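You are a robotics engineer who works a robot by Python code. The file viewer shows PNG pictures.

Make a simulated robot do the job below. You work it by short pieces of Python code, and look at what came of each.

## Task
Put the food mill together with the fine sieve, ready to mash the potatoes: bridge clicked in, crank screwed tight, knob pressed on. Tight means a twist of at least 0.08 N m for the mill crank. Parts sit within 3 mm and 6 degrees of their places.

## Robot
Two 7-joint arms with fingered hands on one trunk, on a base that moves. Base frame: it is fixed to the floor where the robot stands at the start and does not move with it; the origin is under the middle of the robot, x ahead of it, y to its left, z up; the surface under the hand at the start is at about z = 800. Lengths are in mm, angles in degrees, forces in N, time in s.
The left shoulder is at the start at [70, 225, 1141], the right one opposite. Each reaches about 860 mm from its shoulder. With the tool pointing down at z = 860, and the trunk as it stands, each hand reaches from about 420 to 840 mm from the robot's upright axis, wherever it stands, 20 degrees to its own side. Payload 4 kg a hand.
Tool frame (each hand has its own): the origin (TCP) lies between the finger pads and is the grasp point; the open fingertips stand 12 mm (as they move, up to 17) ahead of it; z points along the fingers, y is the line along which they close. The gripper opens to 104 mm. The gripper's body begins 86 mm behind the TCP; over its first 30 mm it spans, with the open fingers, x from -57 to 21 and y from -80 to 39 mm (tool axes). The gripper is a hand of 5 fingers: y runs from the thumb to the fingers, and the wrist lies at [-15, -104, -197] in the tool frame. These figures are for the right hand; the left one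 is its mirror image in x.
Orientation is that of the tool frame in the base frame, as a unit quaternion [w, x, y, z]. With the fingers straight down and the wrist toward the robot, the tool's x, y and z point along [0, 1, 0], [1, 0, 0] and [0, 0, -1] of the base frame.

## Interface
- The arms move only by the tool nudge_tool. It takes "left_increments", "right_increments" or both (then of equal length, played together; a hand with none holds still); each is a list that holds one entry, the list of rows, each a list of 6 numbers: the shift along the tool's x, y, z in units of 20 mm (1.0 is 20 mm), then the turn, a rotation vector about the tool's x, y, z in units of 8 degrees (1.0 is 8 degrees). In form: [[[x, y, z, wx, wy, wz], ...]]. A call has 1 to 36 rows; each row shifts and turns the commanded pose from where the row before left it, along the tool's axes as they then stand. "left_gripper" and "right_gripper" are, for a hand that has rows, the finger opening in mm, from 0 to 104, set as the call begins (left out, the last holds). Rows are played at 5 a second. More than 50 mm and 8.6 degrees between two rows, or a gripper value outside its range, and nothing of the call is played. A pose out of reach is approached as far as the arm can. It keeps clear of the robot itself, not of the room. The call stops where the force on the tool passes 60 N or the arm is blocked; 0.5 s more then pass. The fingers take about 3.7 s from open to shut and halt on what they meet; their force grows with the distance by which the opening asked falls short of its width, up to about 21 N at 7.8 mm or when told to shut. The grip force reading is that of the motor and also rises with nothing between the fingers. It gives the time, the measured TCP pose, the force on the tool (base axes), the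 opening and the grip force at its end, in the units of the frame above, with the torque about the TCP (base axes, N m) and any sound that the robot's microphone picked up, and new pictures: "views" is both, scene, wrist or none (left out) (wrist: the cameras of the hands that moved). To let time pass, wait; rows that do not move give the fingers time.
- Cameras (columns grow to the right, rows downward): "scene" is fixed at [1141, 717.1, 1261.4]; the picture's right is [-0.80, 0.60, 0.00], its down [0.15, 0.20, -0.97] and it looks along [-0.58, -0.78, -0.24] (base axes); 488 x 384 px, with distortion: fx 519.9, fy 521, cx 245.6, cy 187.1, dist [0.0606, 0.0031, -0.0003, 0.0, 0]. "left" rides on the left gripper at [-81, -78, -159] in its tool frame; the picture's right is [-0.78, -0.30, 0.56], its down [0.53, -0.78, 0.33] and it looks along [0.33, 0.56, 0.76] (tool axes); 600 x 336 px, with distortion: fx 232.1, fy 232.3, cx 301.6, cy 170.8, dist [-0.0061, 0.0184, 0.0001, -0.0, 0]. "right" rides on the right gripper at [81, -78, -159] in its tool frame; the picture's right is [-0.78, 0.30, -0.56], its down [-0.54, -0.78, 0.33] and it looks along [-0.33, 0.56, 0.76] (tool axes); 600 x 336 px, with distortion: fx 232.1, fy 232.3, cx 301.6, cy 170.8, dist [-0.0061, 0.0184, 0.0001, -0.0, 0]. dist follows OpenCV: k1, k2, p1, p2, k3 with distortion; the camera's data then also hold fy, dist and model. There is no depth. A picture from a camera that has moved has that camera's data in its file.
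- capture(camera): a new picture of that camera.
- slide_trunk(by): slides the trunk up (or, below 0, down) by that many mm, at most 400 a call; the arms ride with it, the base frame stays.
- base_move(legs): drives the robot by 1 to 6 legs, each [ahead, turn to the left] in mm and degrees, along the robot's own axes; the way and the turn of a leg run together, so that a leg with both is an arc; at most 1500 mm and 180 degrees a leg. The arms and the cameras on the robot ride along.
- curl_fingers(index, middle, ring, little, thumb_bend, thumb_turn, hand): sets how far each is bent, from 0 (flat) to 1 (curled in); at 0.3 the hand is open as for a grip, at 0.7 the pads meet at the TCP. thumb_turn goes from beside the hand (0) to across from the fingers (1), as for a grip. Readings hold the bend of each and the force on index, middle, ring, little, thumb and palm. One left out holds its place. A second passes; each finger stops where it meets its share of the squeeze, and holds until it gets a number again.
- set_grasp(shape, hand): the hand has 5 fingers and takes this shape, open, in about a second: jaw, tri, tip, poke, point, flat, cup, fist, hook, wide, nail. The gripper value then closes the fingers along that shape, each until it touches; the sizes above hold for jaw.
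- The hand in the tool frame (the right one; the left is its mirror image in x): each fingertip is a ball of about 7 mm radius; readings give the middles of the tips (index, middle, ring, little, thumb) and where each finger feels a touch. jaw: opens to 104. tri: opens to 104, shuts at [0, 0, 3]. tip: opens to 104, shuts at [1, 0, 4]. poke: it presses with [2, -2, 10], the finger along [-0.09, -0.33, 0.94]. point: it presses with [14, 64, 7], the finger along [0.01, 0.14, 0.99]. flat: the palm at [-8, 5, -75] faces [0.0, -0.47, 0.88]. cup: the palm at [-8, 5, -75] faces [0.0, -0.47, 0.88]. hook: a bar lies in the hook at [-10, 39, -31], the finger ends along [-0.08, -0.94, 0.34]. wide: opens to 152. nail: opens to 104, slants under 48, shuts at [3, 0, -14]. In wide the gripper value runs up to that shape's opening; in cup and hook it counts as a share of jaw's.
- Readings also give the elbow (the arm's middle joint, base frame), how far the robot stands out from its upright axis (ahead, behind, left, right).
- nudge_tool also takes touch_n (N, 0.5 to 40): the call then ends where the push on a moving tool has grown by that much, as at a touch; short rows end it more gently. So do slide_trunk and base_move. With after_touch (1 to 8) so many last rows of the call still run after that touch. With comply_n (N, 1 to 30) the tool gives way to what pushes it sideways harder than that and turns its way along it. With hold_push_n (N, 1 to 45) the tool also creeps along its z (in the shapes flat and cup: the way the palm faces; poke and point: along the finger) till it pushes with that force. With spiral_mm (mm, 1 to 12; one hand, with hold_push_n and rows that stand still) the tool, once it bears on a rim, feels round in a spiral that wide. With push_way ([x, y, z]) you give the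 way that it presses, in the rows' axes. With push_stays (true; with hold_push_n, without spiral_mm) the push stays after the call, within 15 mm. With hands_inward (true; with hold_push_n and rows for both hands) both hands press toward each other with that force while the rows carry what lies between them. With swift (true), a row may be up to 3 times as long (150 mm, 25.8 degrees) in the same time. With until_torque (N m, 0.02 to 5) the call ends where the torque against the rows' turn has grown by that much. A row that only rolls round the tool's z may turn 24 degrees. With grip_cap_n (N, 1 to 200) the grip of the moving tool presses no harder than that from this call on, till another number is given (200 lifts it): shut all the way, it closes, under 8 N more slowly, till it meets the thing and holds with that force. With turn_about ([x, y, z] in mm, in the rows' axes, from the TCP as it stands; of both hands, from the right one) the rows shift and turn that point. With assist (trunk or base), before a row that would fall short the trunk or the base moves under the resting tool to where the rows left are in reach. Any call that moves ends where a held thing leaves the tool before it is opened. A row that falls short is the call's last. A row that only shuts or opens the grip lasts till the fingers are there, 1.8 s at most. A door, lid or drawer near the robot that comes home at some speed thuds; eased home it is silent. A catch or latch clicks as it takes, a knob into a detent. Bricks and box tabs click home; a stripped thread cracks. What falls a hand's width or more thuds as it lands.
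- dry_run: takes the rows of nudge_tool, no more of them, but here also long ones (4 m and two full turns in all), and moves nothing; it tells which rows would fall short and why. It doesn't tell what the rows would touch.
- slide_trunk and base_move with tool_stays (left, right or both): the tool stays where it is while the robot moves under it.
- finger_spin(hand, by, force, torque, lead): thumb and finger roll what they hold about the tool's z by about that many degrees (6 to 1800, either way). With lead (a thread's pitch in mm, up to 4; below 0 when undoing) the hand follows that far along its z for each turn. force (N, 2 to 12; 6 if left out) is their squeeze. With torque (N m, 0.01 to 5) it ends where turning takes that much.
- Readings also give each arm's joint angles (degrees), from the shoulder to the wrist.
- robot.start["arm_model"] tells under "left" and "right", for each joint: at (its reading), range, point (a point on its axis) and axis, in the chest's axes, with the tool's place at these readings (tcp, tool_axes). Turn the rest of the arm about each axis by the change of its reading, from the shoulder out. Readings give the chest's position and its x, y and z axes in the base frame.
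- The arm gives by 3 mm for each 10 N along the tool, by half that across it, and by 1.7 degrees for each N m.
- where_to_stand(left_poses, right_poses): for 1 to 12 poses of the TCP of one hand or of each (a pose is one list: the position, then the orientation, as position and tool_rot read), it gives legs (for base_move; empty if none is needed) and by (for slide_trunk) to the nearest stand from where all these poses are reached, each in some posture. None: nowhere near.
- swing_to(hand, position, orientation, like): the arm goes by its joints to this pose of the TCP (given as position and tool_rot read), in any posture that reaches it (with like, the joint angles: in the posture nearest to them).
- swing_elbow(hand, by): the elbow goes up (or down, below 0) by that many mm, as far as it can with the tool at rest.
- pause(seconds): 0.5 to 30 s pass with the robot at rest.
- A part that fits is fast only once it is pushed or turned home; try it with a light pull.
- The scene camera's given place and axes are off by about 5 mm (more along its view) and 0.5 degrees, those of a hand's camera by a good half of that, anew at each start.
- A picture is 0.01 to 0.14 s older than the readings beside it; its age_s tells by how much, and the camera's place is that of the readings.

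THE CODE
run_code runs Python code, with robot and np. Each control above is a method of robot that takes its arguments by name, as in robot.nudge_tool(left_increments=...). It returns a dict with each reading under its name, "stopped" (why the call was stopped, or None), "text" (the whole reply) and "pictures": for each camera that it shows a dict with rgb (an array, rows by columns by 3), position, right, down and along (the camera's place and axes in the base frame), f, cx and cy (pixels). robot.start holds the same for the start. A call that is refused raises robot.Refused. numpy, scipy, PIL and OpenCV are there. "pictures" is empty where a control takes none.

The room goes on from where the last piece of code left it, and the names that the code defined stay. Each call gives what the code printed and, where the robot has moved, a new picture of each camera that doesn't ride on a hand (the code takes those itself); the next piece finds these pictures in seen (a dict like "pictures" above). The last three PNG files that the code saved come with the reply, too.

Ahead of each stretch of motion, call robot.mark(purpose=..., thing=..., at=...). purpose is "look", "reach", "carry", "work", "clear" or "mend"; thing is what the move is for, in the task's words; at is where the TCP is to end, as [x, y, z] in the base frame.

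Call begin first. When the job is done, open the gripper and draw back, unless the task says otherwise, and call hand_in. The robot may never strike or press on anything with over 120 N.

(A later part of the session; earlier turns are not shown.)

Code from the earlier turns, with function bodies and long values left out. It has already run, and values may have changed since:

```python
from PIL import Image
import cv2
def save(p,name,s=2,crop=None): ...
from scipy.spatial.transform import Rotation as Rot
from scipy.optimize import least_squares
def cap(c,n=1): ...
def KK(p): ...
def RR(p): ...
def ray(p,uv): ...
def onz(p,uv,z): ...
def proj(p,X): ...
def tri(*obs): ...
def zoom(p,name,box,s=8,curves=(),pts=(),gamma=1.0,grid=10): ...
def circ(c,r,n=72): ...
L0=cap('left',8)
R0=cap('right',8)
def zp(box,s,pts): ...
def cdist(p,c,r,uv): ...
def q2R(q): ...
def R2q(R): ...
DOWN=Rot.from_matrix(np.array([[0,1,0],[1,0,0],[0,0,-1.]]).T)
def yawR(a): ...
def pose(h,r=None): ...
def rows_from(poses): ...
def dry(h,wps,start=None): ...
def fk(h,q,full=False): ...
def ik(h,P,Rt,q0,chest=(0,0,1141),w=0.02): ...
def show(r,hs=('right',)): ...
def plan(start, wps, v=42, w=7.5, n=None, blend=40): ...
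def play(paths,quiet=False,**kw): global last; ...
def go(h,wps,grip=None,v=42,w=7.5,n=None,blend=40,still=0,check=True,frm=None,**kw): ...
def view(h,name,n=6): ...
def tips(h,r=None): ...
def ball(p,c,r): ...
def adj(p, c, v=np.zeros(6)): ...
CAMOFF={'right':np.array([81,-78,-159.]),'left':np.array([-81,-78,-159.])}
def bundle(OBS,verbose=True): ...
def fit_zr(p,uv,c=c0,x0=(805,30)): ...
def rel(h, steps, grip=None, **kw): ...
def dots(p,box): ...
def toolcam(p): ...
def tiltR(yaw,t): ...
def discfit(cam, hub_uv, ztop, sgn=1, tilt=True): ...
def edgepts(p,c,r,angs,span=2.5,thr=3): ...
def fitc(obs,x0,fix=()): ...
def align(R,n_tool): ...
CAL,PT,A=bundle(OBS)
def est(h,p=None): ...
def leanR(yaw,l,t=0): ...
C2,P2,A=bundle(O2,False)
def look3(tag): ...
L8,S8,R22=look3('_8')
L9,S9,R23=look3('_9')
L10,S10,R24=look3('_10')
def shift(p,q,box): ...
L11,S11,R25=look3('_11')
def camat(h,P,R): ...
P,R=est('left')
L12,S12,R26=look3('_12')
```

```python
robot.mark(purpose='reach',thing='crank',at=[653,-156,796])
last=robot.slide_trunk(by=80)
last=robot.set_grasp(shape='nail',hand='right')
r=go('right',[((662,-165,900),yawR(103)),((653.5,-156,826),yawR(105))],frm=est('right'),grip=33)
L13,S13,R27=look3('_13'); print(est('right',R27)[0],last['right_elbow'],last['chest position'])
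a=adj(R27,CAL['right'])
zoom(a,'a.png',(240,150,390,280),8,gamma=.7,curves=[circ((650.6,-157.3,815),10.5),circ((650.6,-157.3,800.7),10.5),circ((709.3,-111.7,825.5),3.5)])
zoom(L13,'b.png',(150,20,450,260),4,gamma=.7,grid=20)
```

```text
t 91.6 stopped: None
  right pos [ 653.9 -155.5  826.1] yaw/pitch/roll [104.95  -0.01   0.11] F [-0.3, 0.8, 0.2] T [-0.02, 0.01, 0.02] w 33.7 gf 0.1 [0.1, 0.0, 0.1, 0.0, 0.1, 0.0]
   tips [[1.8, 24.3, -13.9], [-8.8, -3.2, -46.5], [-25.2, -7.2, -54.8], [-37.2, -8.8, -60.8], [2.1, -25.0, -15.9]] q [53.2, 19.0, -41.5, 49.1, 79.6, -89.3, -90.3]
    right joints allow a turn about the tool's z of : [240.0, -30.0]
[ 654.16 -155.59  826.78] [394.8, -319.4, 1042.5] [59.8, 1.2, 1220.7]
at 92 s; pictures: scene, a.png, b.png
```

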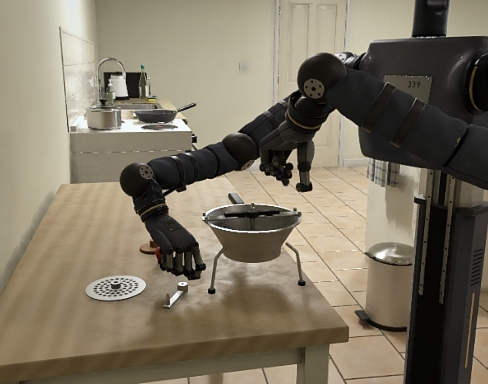

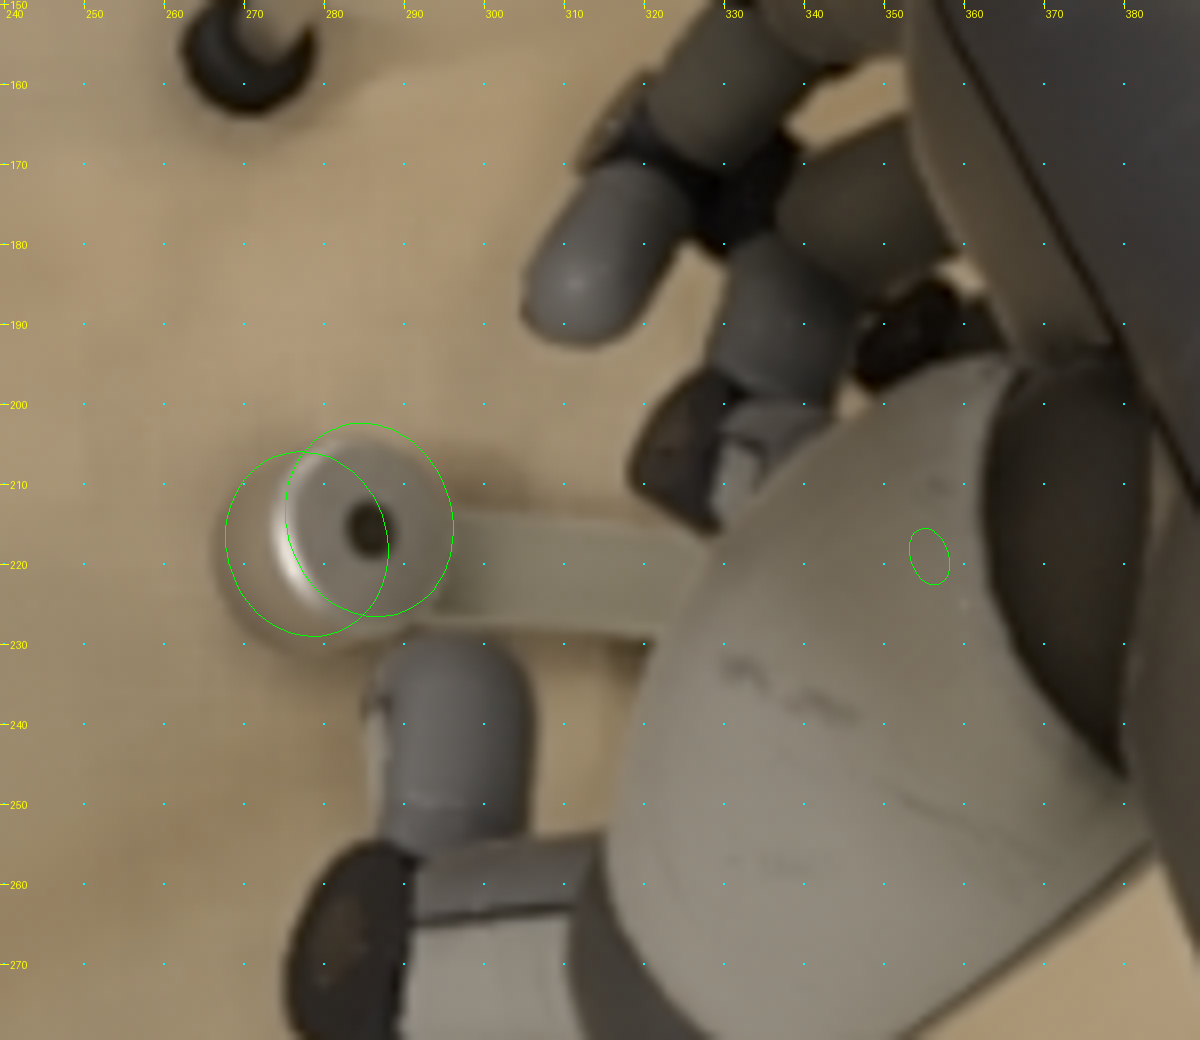

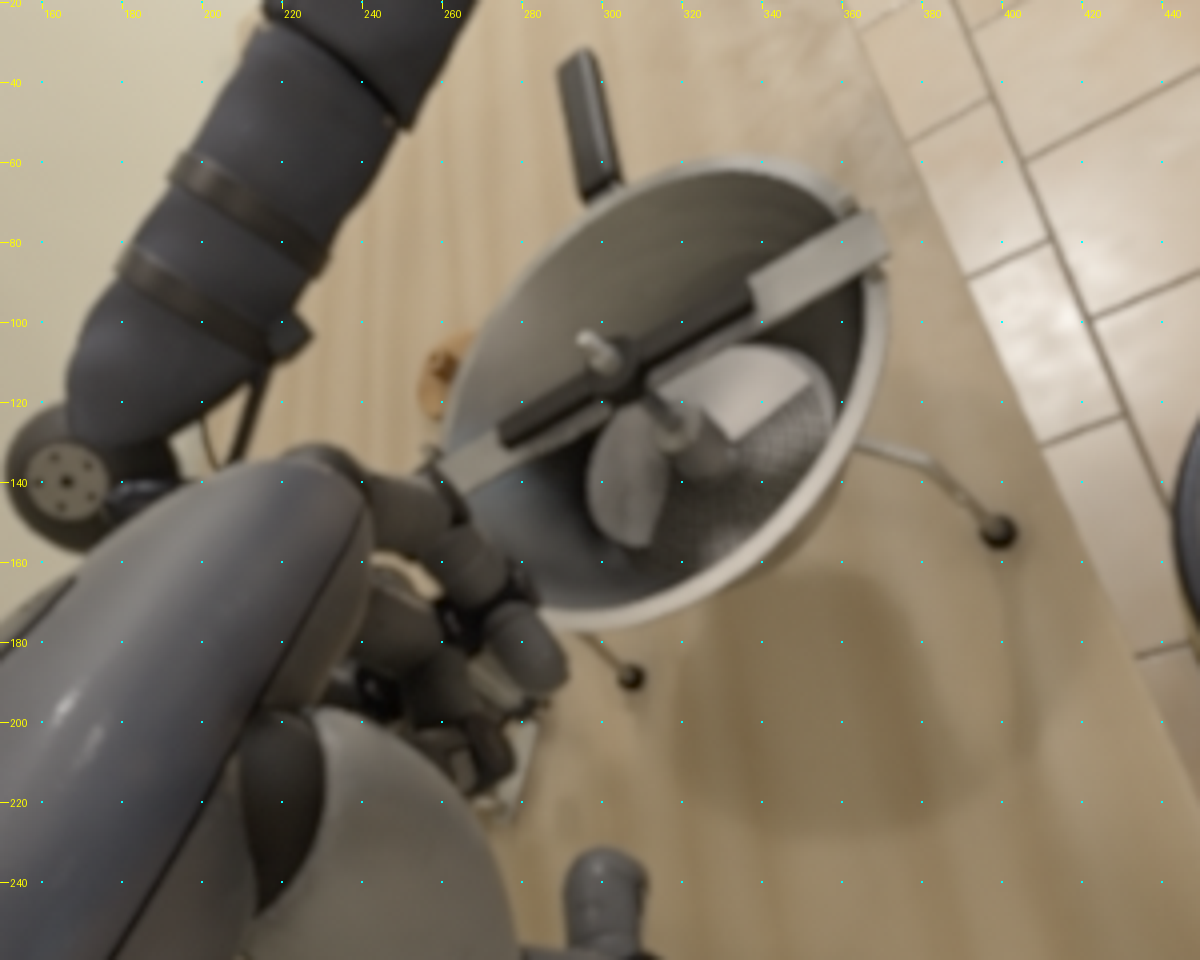

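```python
t=toolcam(R27); P,R=est('right',R27)
zt=P[2]-800.7
hb=fitc([(t,zp((240,150),8,[(217,545),(228,600),(265,642),(315,654),(355,645),(228,490),(255,460)]))],[2,-1,zt,11],fix=(2,)); print(hb)
for h in (13,14,15,16): print(h,onz(t,(286,215.8),zt-h))
c=P+R.apply(hb[0][:3]); print(c)
```

```text
(array([ 3.95, -1.18, 26.08, 11.88]), 7, 0.11)
13 [ 3.27 -1.2  13.08]
14 [ 3.72 -1.65 12.08]
15 [ 4.16 -2.1  11.08]
16 [ 4.6  -2.54 10.08]
[ 650.6  -157.76  800.71]
at 92 s; pictures: none, as the robot has not moved
```

```python
r=go('right',[(P+[-1.0,-0.7,795.2-P[2]],R)],frm=(P,R),n=4)
R28=view('right','R28'); P,R=est('right',R28); print(P); t=toolcam(R28); zt=P[2]-800.7
zoom(t,'a.png',(260,160,360,260),10,gamma=.7,curves=[circ((2.5,-1,zt),11.5),circ((2.5,-1,zt-14),11.5),circ((2.5,-1,zt-14),3)])
```

```text
t 92.8 stopped: None
  right pos [ 651.8 -155.8  794.2] yaw/pitch/roll [104.93  -0.01   0.11] F [-0.5, -0.1, -0.2] T [-0.01, -0.02, -0.01] w 33.7 gf 0.0 [0.1, 0.1, 0.0, 0.1, 0.0, 0.0]
   tips [[1.8, 24.3, -13.9], [-8.8, -3.2, -46.5], [-25.2, -7.2, -54.8], [-37.2, -8.8, -60.8], [2.1, -25.0, -15.9]] q [52.3, 17.2, -41.8, 43.7, 78.8, -86.7, -94.7]
    right joints allow a turn about the tool's z of : [230.0, -20.0]
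[ 652.28 -155.95  795.13]
at 93 s; pictures: scene, a.png
```

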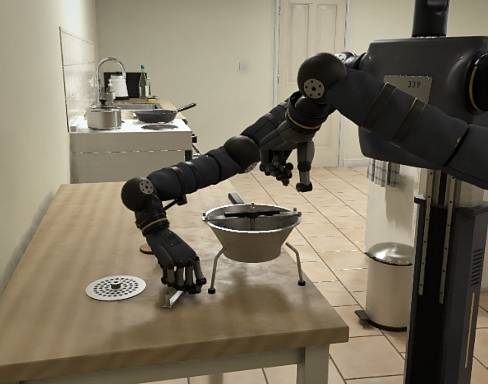

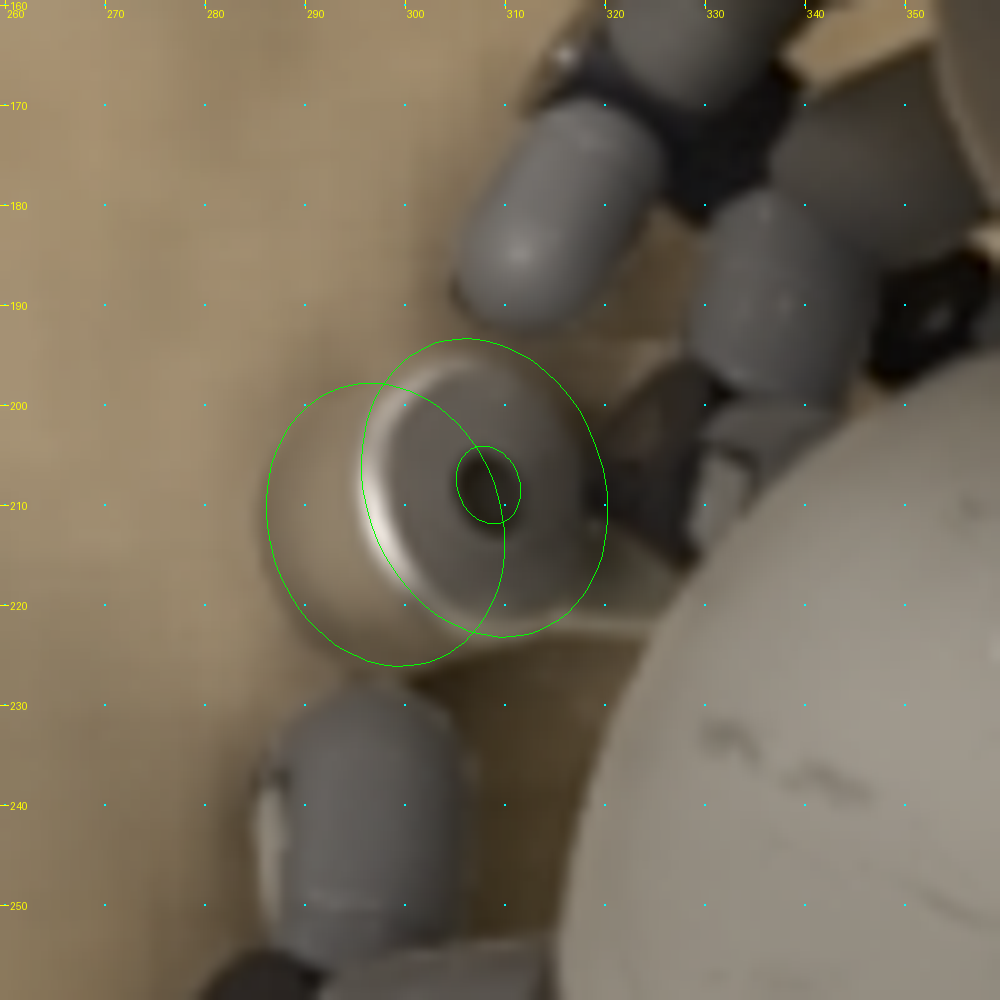

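```python
r=rel('right',[(0,0,0)]*3,grip=0,grip_cap_n=18)
robot.mark(purpose='carry',thing='crank',at=[497,-125,962])
r=rel('right',[(0,0,3),(0,0,6),(0,0,8)])
L14,S14,R29=look3('_14'); print(est('right',R29)[0]); t=toolcam(R29)
zoom(t,'a.png',(260,160,360,260),10,gamma=.7,curves=[circ((2.5,-1,zt),11.5),circ((2.5,-1,zt-14),11.5),circ((2.5,-1,zt-14),3)])
im=Image.new('RGB',(1200,720)); im.paste(zoom(S13,None,(155,255,205,315),12),(0,0)); im.paste(zoom(S14,None,(155,255,205,315),12),(600,0)); im.save('b.png')
```

```text
t 94.7 stopped: None
  right pos [ 652.9 -155.3  795.7] yaw/pitch/roll [104.93  -0.01   0.11] F [0.8, -0.8, 1.5] T [0.02, 0.0, -0.03] w 15.3 gf 17.8 [16.6, 0.0, 0.0, 0.1, 16.7, 0.1]
   tips [[5.4, 15.3, -12.5], [-9.4, -3.9, -55.4], [-24.4, -6.9, -62.4], [-36.4, -8.4, -68.4], [1.9, -16.3, -15.2]] q [52.4, 17.3, -41.7, 43.8, 78.8, -86.7, -94.6]
    left_mean force : [-0.01, -0.02, -0.13]
    right_mean force : [0.14, -0.09, 0.46]
    right_touch : [[6.8, 10.5, -9.0], None, None, None, [2.8, -11.0, -11.6]]
    right joints allow a turn about the tool's z of : [230.0, -20.0]
t 95.8 stopped: None
  right pos [ 652.8 -155.8  810.6] yaw/pitch/roll [104.93   0.1    0.13] F [0.4, 0.3, -1.0] T [0.0, -0.05, 0.0] w 14.6 gf 9.1 [8.4, 0.0, 0.0, 0.0, 8.5, 0.0]
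   tips [[3.3, 14.6, -12.9], [-9.0, -2.0, -58.9], [-24.6, -3.9, -66.2], [-36.8, -5.3, -71.2], [5.1, -17.4, -14.8]] q [52.6, 18.3, -41.4, 46.7, 78.9, -88.2, -92.4]
    right_touch : [[4.9, 9.7, -12.0], None, None, None, [6.3, -11.4, -14.3]]
    right joints allow a turn about the tool's z of : [240.0, -20.0]
[ 653.4  -156.61  811.09]
at 96 s; pictures: scene, a.png, b.png
```

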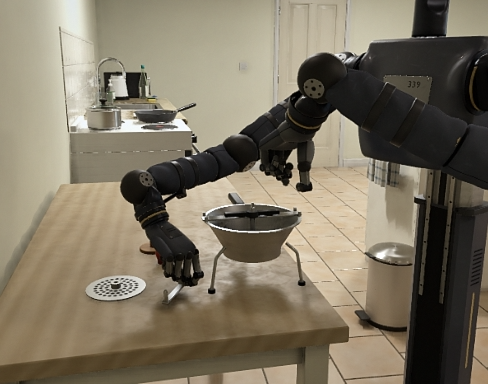

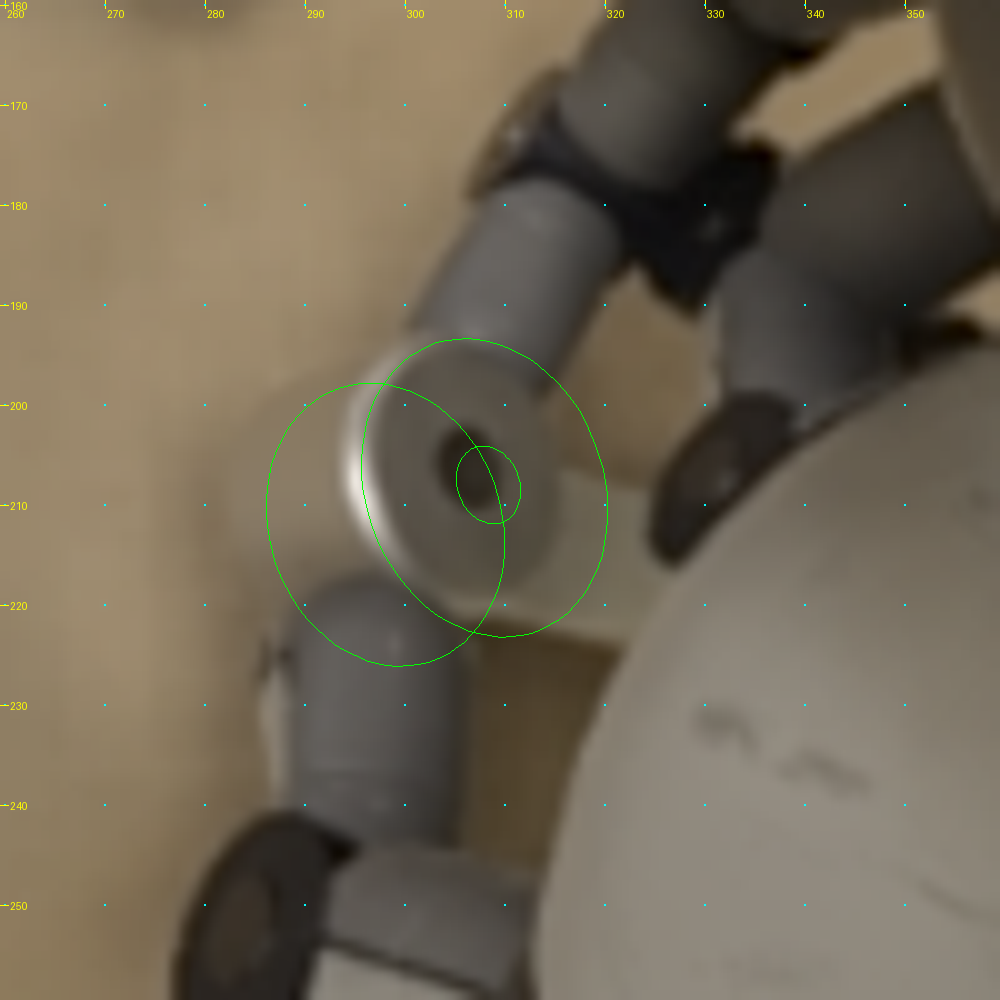

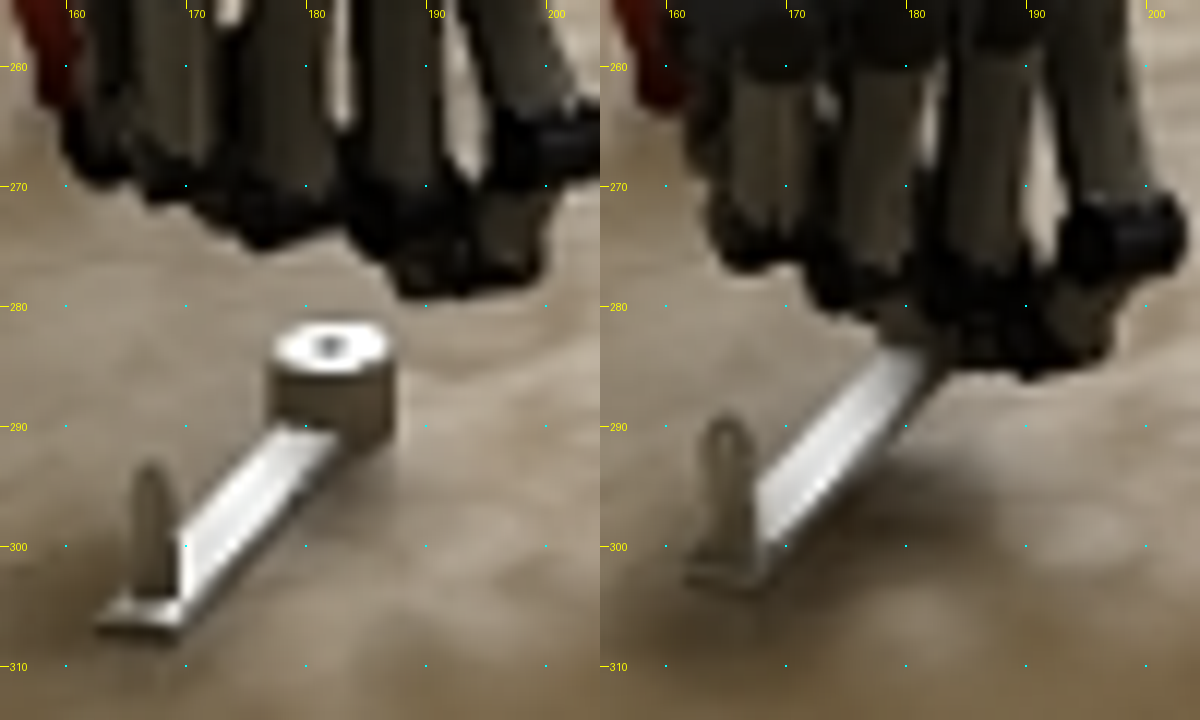

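```python
import time
time.sleep(1.0)
R30=view('right','R30'); S15=view('scene','S15')
print(shift(R29,R30,(290,192,322,226)),shift(S14,S15,(158,285,180,308)))
t=toolcam(R30)
zoom(t,'a.png',(260,160,360,260),10,gamma=.7,curves=[circ((2.5,-1,zt),11.5),circ((2.5,-1,zt-14),11.5),circ((2.5,-1,zt-14),3)])
for y in (105,120,135):
    print(y,dry('right',[((655,-157,990),yawR(105)),((497,-125,990),yawR(y)),((497,-125,962),yawR(y)),((497,-125,962),yawR(y-70)),((497,-125,962),yawR(y-140))])['text'].split('right fingertips')[0])
```

```text
(1.0, array([-0.  ,  0.01], dtype=float32)) (1.0, array([-0.,  0.], dtype=float32))
105 every row is in reach

120 every row is in reach

135 every row is in reach
at 96 s; pictures: scene, a.png
```

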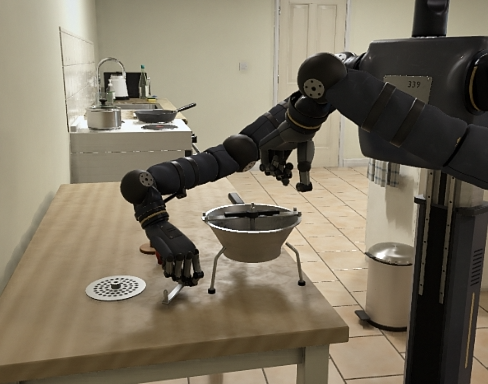

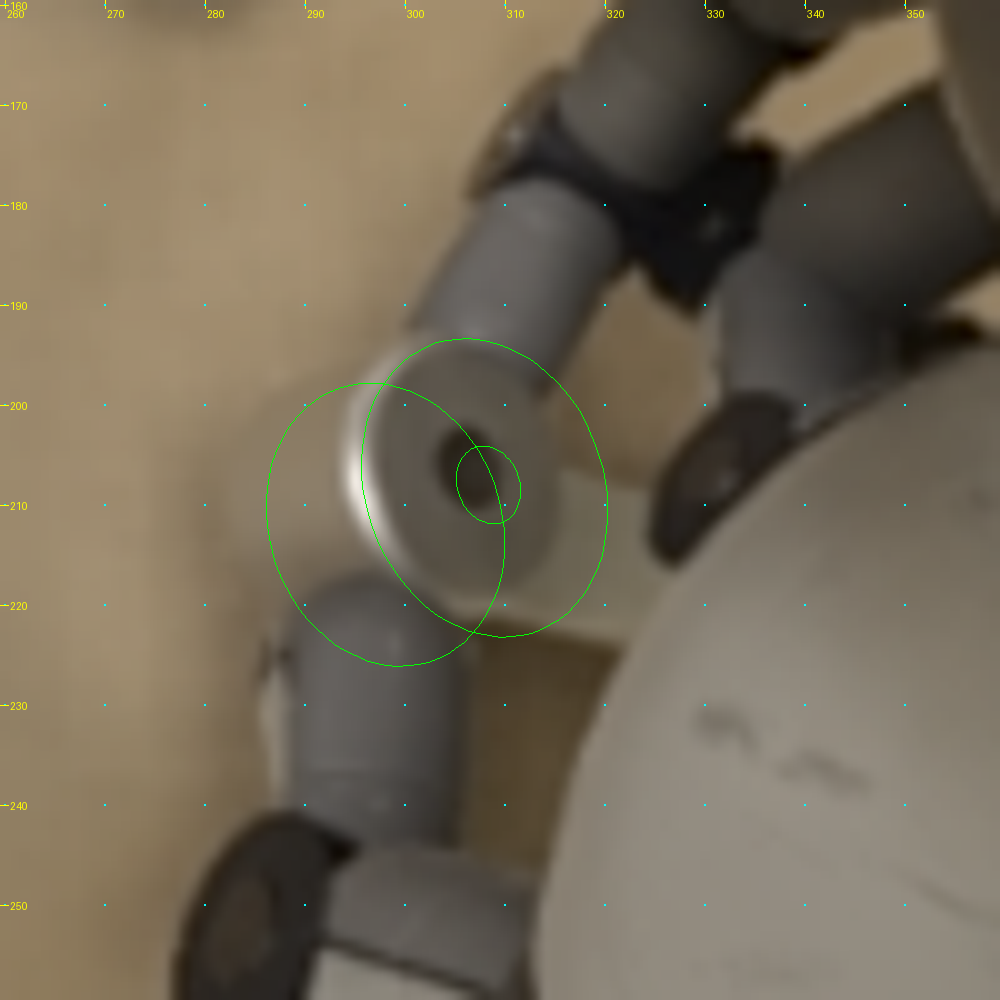

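```python
P,R=est('right',R29)
RC=leanR(105,-4)
r=go('right',[((652,-157,995),R),((530,-132,1002),RC),((499,-125,979),RC)],frm=(P,R),v=30,blend=30)
L15,S16,R31=look3('_15'); print(est('right',R31)[0],last['right_elbow']); t=toolcam(R31)
zoom(t,'a.png',(255,165,355,265),11,gamma=.7)
zoom(L15,'b.png',(235,60,335,160),11,gamma=.7)
zoom(S16,'c.png',(215,165,295,235),13,gamma=.8)
```

```text
t 98.9 stopped: None
  right pos [ 498.2 -125.6  979.3] yaw/pitch/roll [105.06  -0.04  -4.05] F [-0.1, 0.0, -1.0] T [-0.01, 0.02, -0.01] w 14.5 gf 17.8 [15.8, 0.1, 0.0, 0.1, 15.6, 0.0]
   tips [[3.3, 14.6, -12.9], [-9.0, -2.0, -58.9], [-24.6, -3.9, -66.2], [-36.8, -5.3, -71.2], [3.8, -17.6, -14.8]] q [42.5, 36.8, -34.3, 110.3, 88.2, -94.4, -50.9]
    right_touch : [[3.2, 11.1, -10.0], None, None, None, [5.3, -11.2, -12.4]]
    right joints allow a turn about the tool's z of : [110.0, -150.0]
[ 498.83 -126.43  979.44] [326.7, -414.0, 1035.5]
at 99 s; pictures: scene, a.png, b.png, c.png
```

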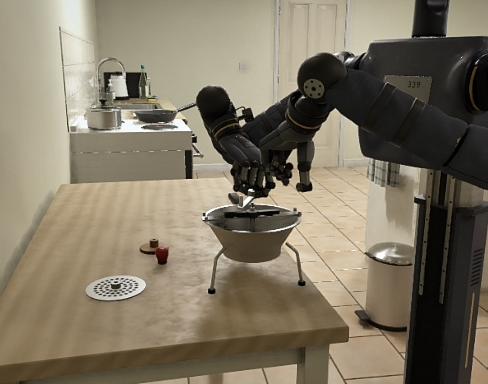

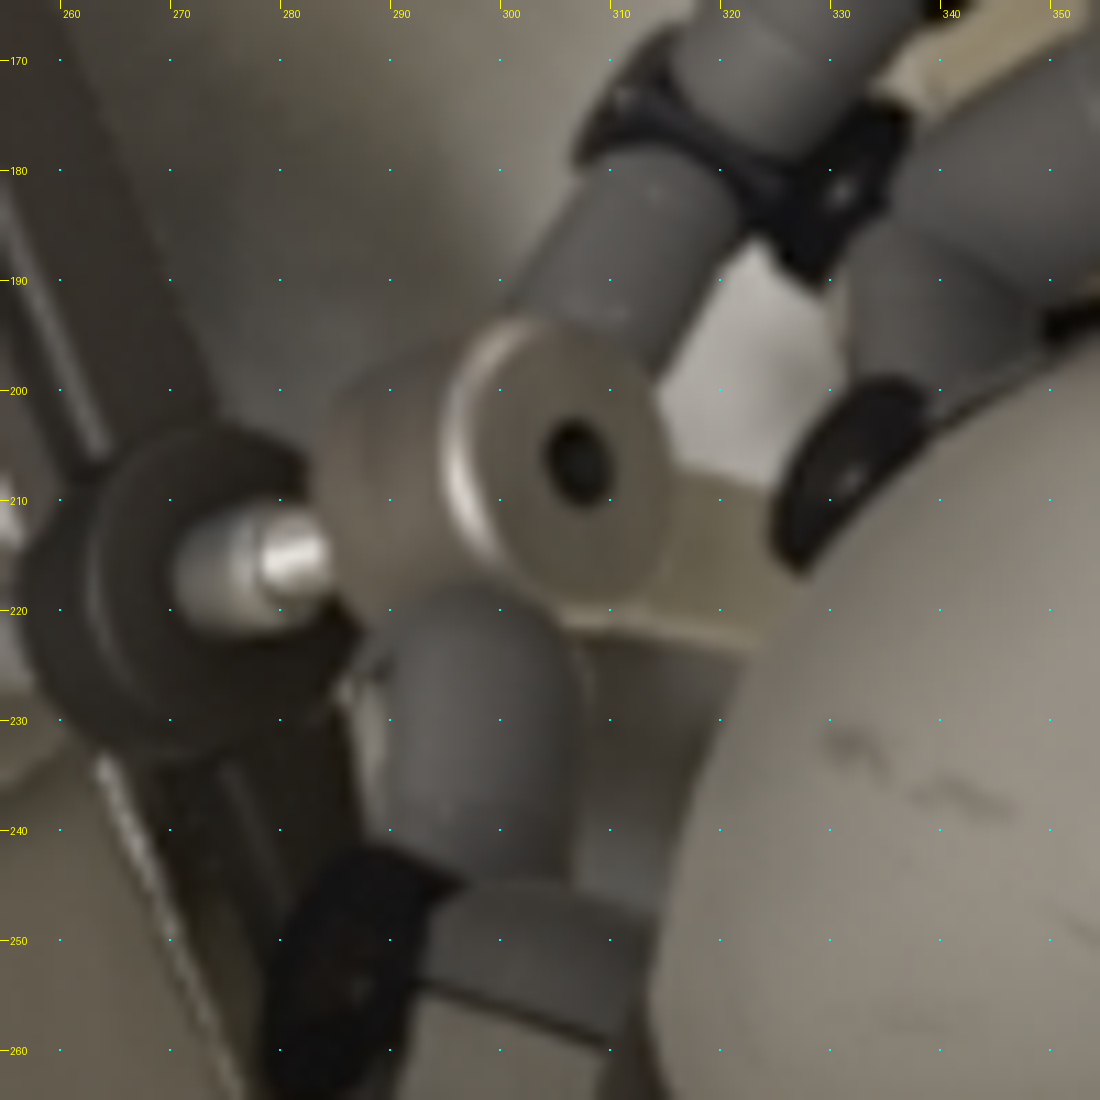

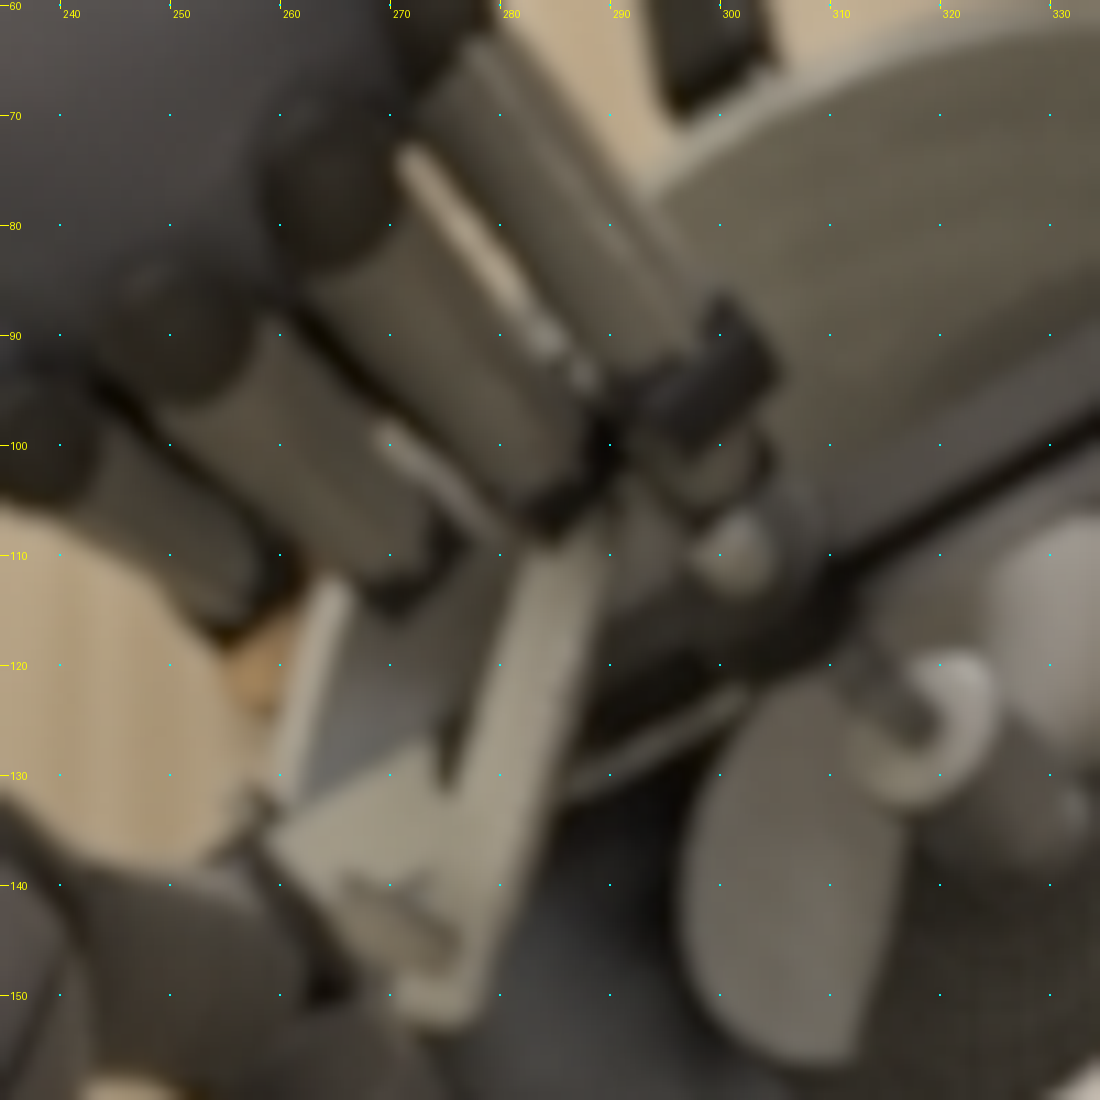

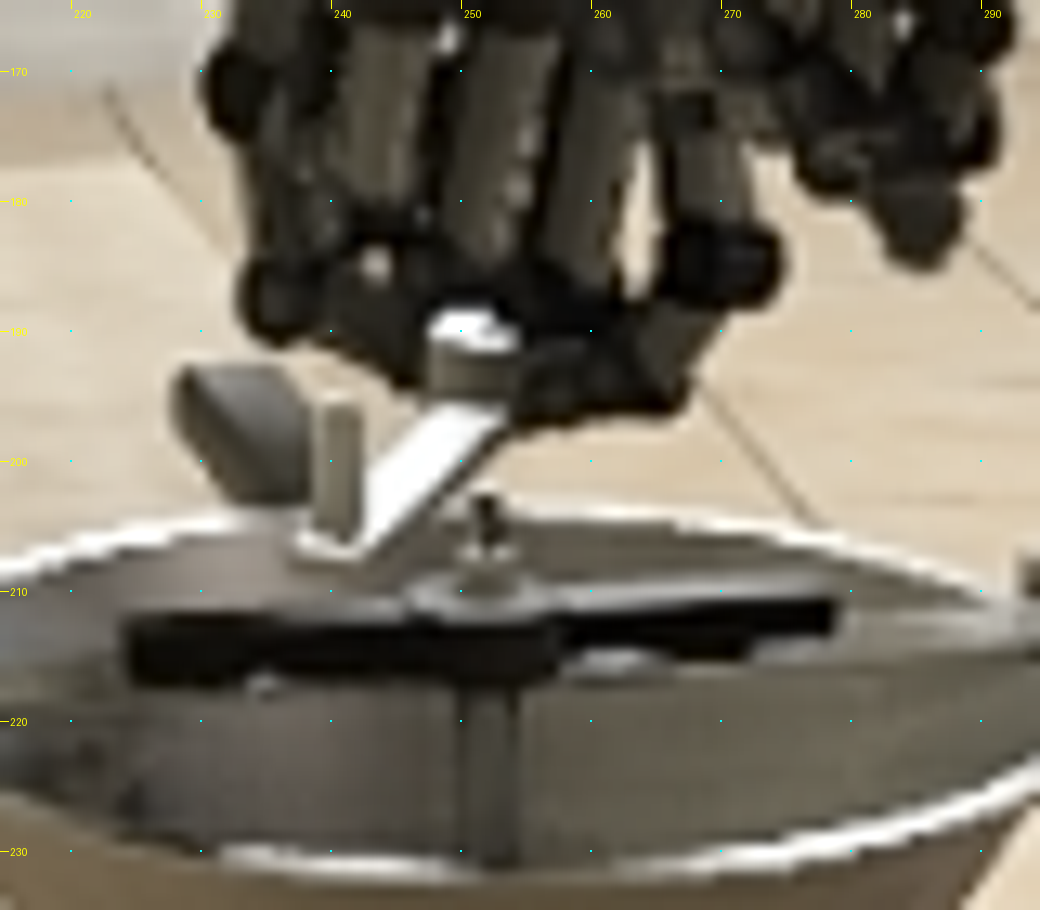

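```python
def anchor(cam,X,uv):
    q=dict(cam); o,d=ray(cam,uv); X=np.array(X,float); q['position']=o+(X-(o+d*((X-o)@d))); return q
P,R=est('right',R31)
def basecam(p,P,R):
    t=toolcam(p); q=dict(t); q['position']=P+R.apply(t['position'])
    for k in('right','down','along'): q[k]=R.apply(t[k])
    return q
a=basecam(R31,P,R); b=(255,165)
for z in (949,951,953):
    print('bridge hub top',fitc([(a,zp(b,11,[(88,580),(110,490),(160,437),(215,425),(280,445),(110,660)]))],[495,-126,z,13.5],fix=(2,)),'shaft base',fitc([(a,zp(b,11,[(173,578),(185,535),(190,617),(225,634),(225,512)]))],[495,-126,z,5],fix=(2,3))[0])
SH=np.array([495,-126.3,969.5])
aL=anchor(adj(L15,C2['left']),SH,(296,103.8)); aS=anchor(adj(S16,C2['scene']),SH,(251.9,202.7))
def cyl(c,r,z0,z1,M=lambda X:X): return [M(circ((c[0],c[1],z0),r)),M(circ((c[0],c[1],z1),r))]
def shaftm(c): return cyl(c,3,957.5,969.5)+cyl(c,5,951,957.5)+cyl(c,13.5,939,951)
def crankM(x):
    Rr=Rot.from_euler('ZYX',x[3:6],degrees=True); return lambda X:x[:3]+Rr.apply(np.array(X,float))
def crankm(x):
    M=crankM(x); return cyl((0,0),11.5,0,13,M)+[M(circ((0,0,14),2.8))]+cyl((74.5,0),3.7,3,25,M)+[M([(9,6.5,3),(82,6.5,3),(82,-6.5,3),(9,-6.5,3)])]
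def pdist(C,uv):
    out=[]
    for u in uv:
        i=np.argmin(((C[:-1]-u)**2).sum(1)); t_=C[i+1]-C[i]; t_/=np.linalg.norm(t_); d=np.array(u)-C[i]; out.append(t_[0]*d[1]-t_[1]*d[0])
    return np.array(out)
def f(x):
    M=crankM(x)
    return np.concatenate([(proj(a,M([0,0,14]))[0]-(307.1,206.7))/.3,
      pdist(proj(a,M(circ((0,0,0),11.5,360))),zp(b,11,[(307,490),(320,420),(355,375),(335,590),(365,628)]))/.5,
      (proj(aL,M([74.5,0,25]))[0]-(266.5,141.3))/.8,(proj(aL,M([74.5,0,3]))[0]-(275,146.5))/.8,
      (proj(aS,M([74.5,0,25]))[0]-(240.3,195.2))/.3,(proj(aS,M([74.5,0,3]))[0]-(240.4,205.8))/.4,(proj(aS,M([0,0,14]))[0]-(252,189.9))/.4])
s=least_squares(f,[495,-126,985,35,3,0],diff_step=None,x_scale=1,jac='3-point');print(s.x,s.fun,np.sqrt(np.diag(np.linalg.inv(s.jac.T@s.jac))))
XC=s.x
zoom(a,'a.png',(255,175,345,250),12,gamma=.7,curves=crankm(XC)+shaftm(SH))
im=Image.new('RGB',(1540,770)); im.paste(zoom(aL,None,(250,90,320,160),11,gamma=.7,curves=crankm(XC)+shaftm(SH)),(0,0)); q=dict(aL);q['rgb']=L13['rgb'];im.paste(zoom(q,None,(250,90,320,160),11,gamma=.7,curves=shaftm(SH)),(770,0)); im.save('b.png')
zoom(aS,'c.png',(225,180,280,225),18,gamma=.8,curves=crankm(XC)+shaftm(SH))
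```

```text
bridge hub top (array([ 495.6 , -127.48,  949.  ,   13.11]), 6, 0.02) shaft base [ 495.13 -127.25  949.      5.  ]
bridge hub top (array([ 494.91, -128.55,  951.  ,   12.97]), 6, 0.02) shaft base [ 494.48 -128.27  951.      5.  ]
bridge hub top (array([ 494.21, -129.62,  953.  ,   12.83]), 6, 0.02) shaft base [ 493.84 -129.3   953.      5.  ]
[ 493.63 -129.16  983.26   34.91    4.24   -2.71] [-2.72  0.49  1.71  1.39  0.62  1.59  1.21 -2.59 -3.07 -0.13 -2.55  1.06  2.06 -0.12  1.04 -0.38 -0.18] [0.38 0.59 0.59 0.42 0.63 1.88]
at 99 s; pictures: a.png, b.png, c.png
```

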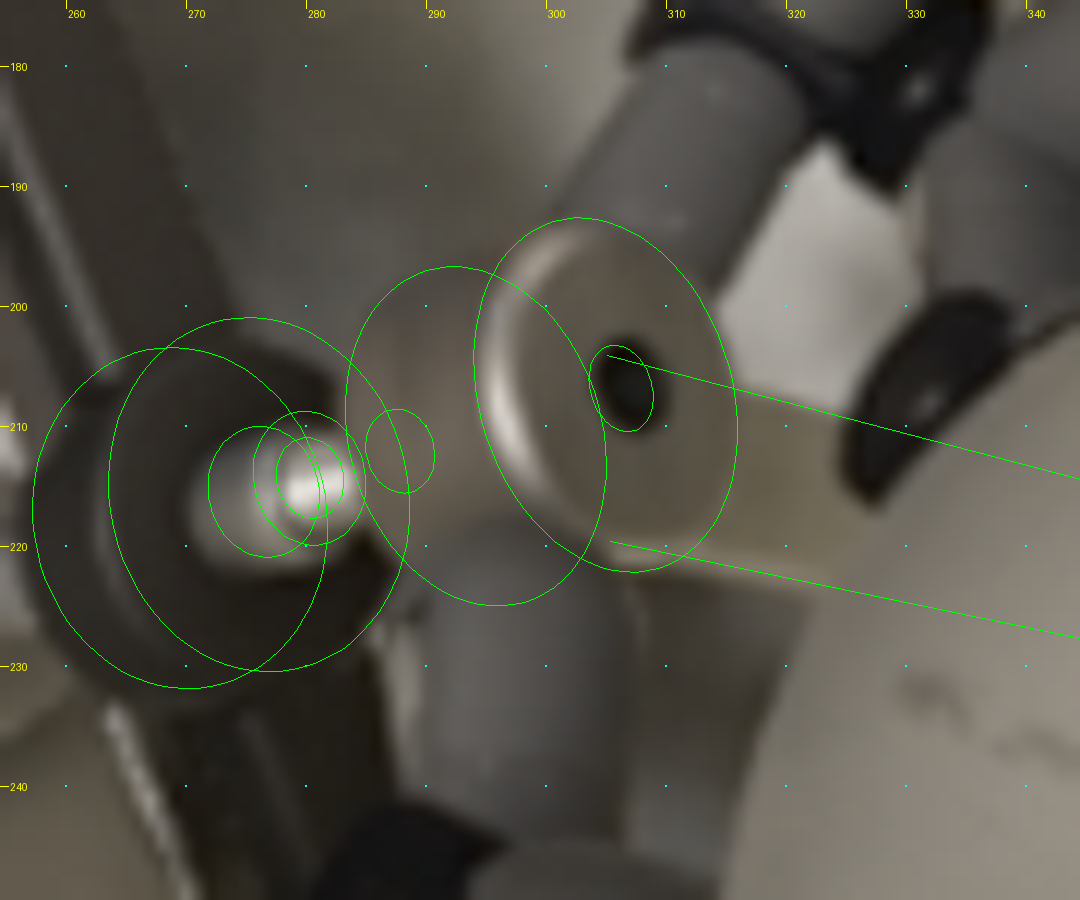

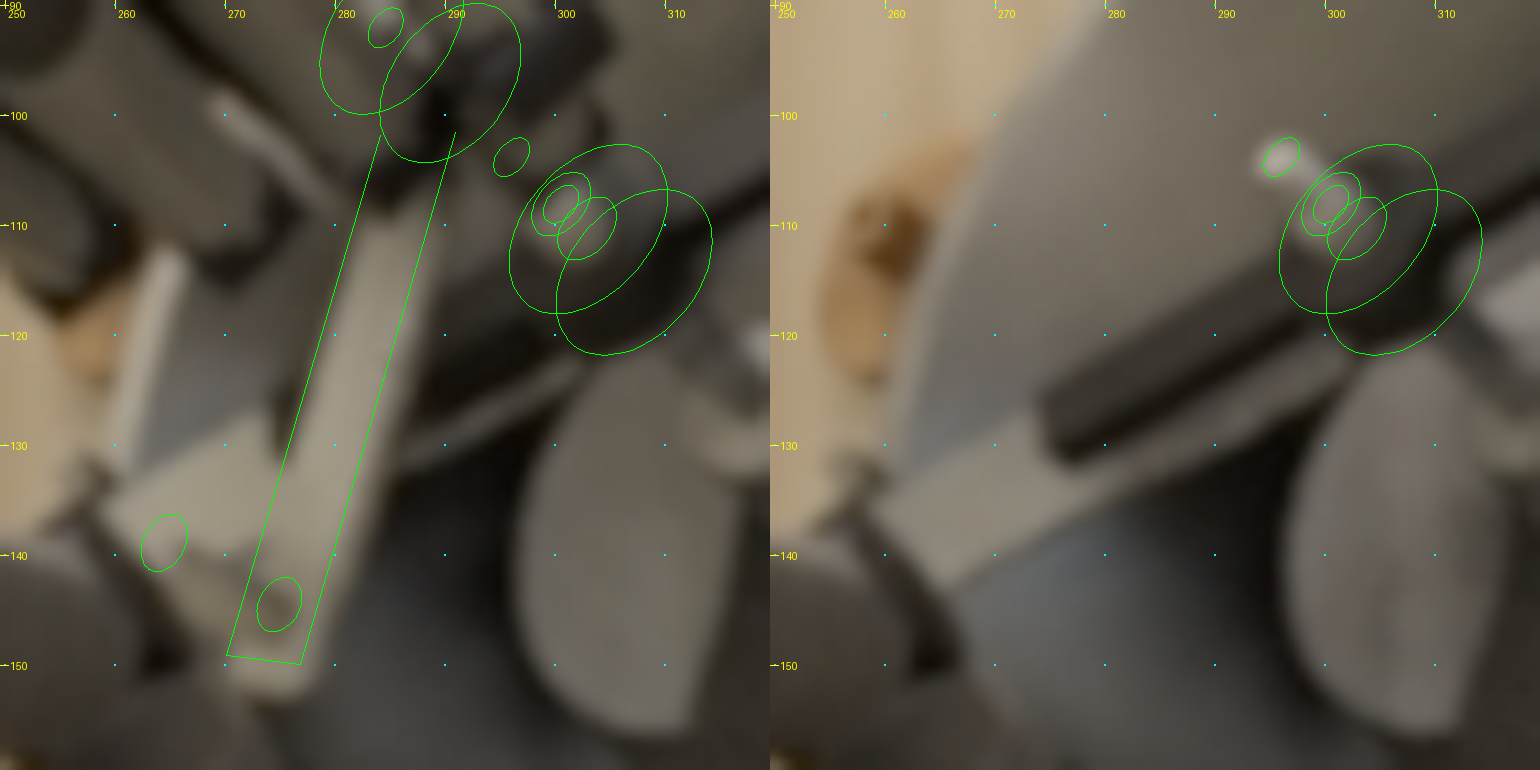

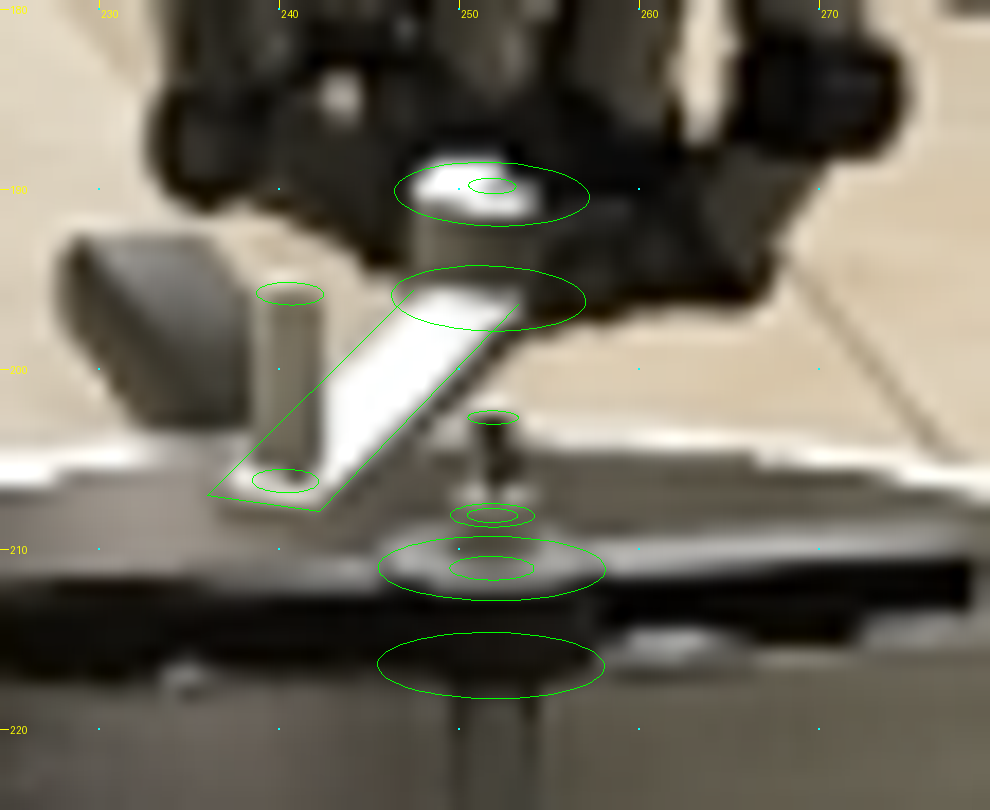

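```python
SH=np.array([494.7,-128.3,969.5])
aL=anchor(adj(L15,C2['left']),SH,(295.8,104.2)); aS=anchor(adj(S16,C2['scene']),SH,(252.0,202.5))
def f2(x):
    M=crankM(x); h=R.inv().apply(M([0,0,7])-P)
    return np.r_[f(x),(h[2]+12.6)/0.8]
s=least_squares(f2,XC,jac='3-point');print(s.x,s.fun,np.sqrt(np.diag(np.linalg.inv(s.jac.T@s.jac))))
XC=s.x; M=crankM(XC); print('tool',R.inv().apply(M([[0,0,0],[0,0,7],[0,0,14]])-P))
def shaftm(c): return cyl(c,3,959.5,969.5)+cyl(c,5,951,959.5)+cyl(c,13,939,951)
zoom(a,'a.png',(255,175,345,250),12,gamma=.7,curves=crankm(XC)+shaftm(SH))
im=Image.new('RGB',(1650,770)); im.paste(zoom(aL,None,(250,90,320,160),11,gamma=.7,curves=crankm(XC)+shaftm(SH)),(0,0)); im.paste(zoom(aS,None,(225,180,280,225),16,gamma=.8,curves=crankm(XC)+shaftm(SH)),(770,0)); im.save('b.png')
# the same model against the crank lying flat
x0=np.r_[P2['crankhub']-[0,0,14],38,0,0]; print(P2['crankhub'],P2['crankpin'])
im=Image.new('RGB',(1500,720)); im.paste(zoom(A['S0'],None,(155,275,195,312),18,gamma=.8,curves=crankm(x0)),(0,0)); im.paste(zoom(A['R13'],None,(145,0,205,65),11,gamma=.7,curves=crankm(x0)),(750,0)); im.save('c.png')
```

```text
[ 493.2  -129.9   984.16   34.07    4.97   -2.94] [-2.36  0.69  1.5   1.18  0.42  1.32  0.87 -2.82 -1.96 -0.38 -1.79  1.16  1.88  0.    0.76  0.89 -1.31  0.66] [0.34 0.52 0.47 0.42 0.54 1.91]
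tool [[  5.99  -1.89  -5.15]
 [  5.05  -1.34 -12.07]
 [  4.1   -0.8  -18.98]]
[ 650.96 -157.74  814.44] [ 709.5 -112.2  825. ]
at 99 s; pictures: a.png, b.png, c.png
```

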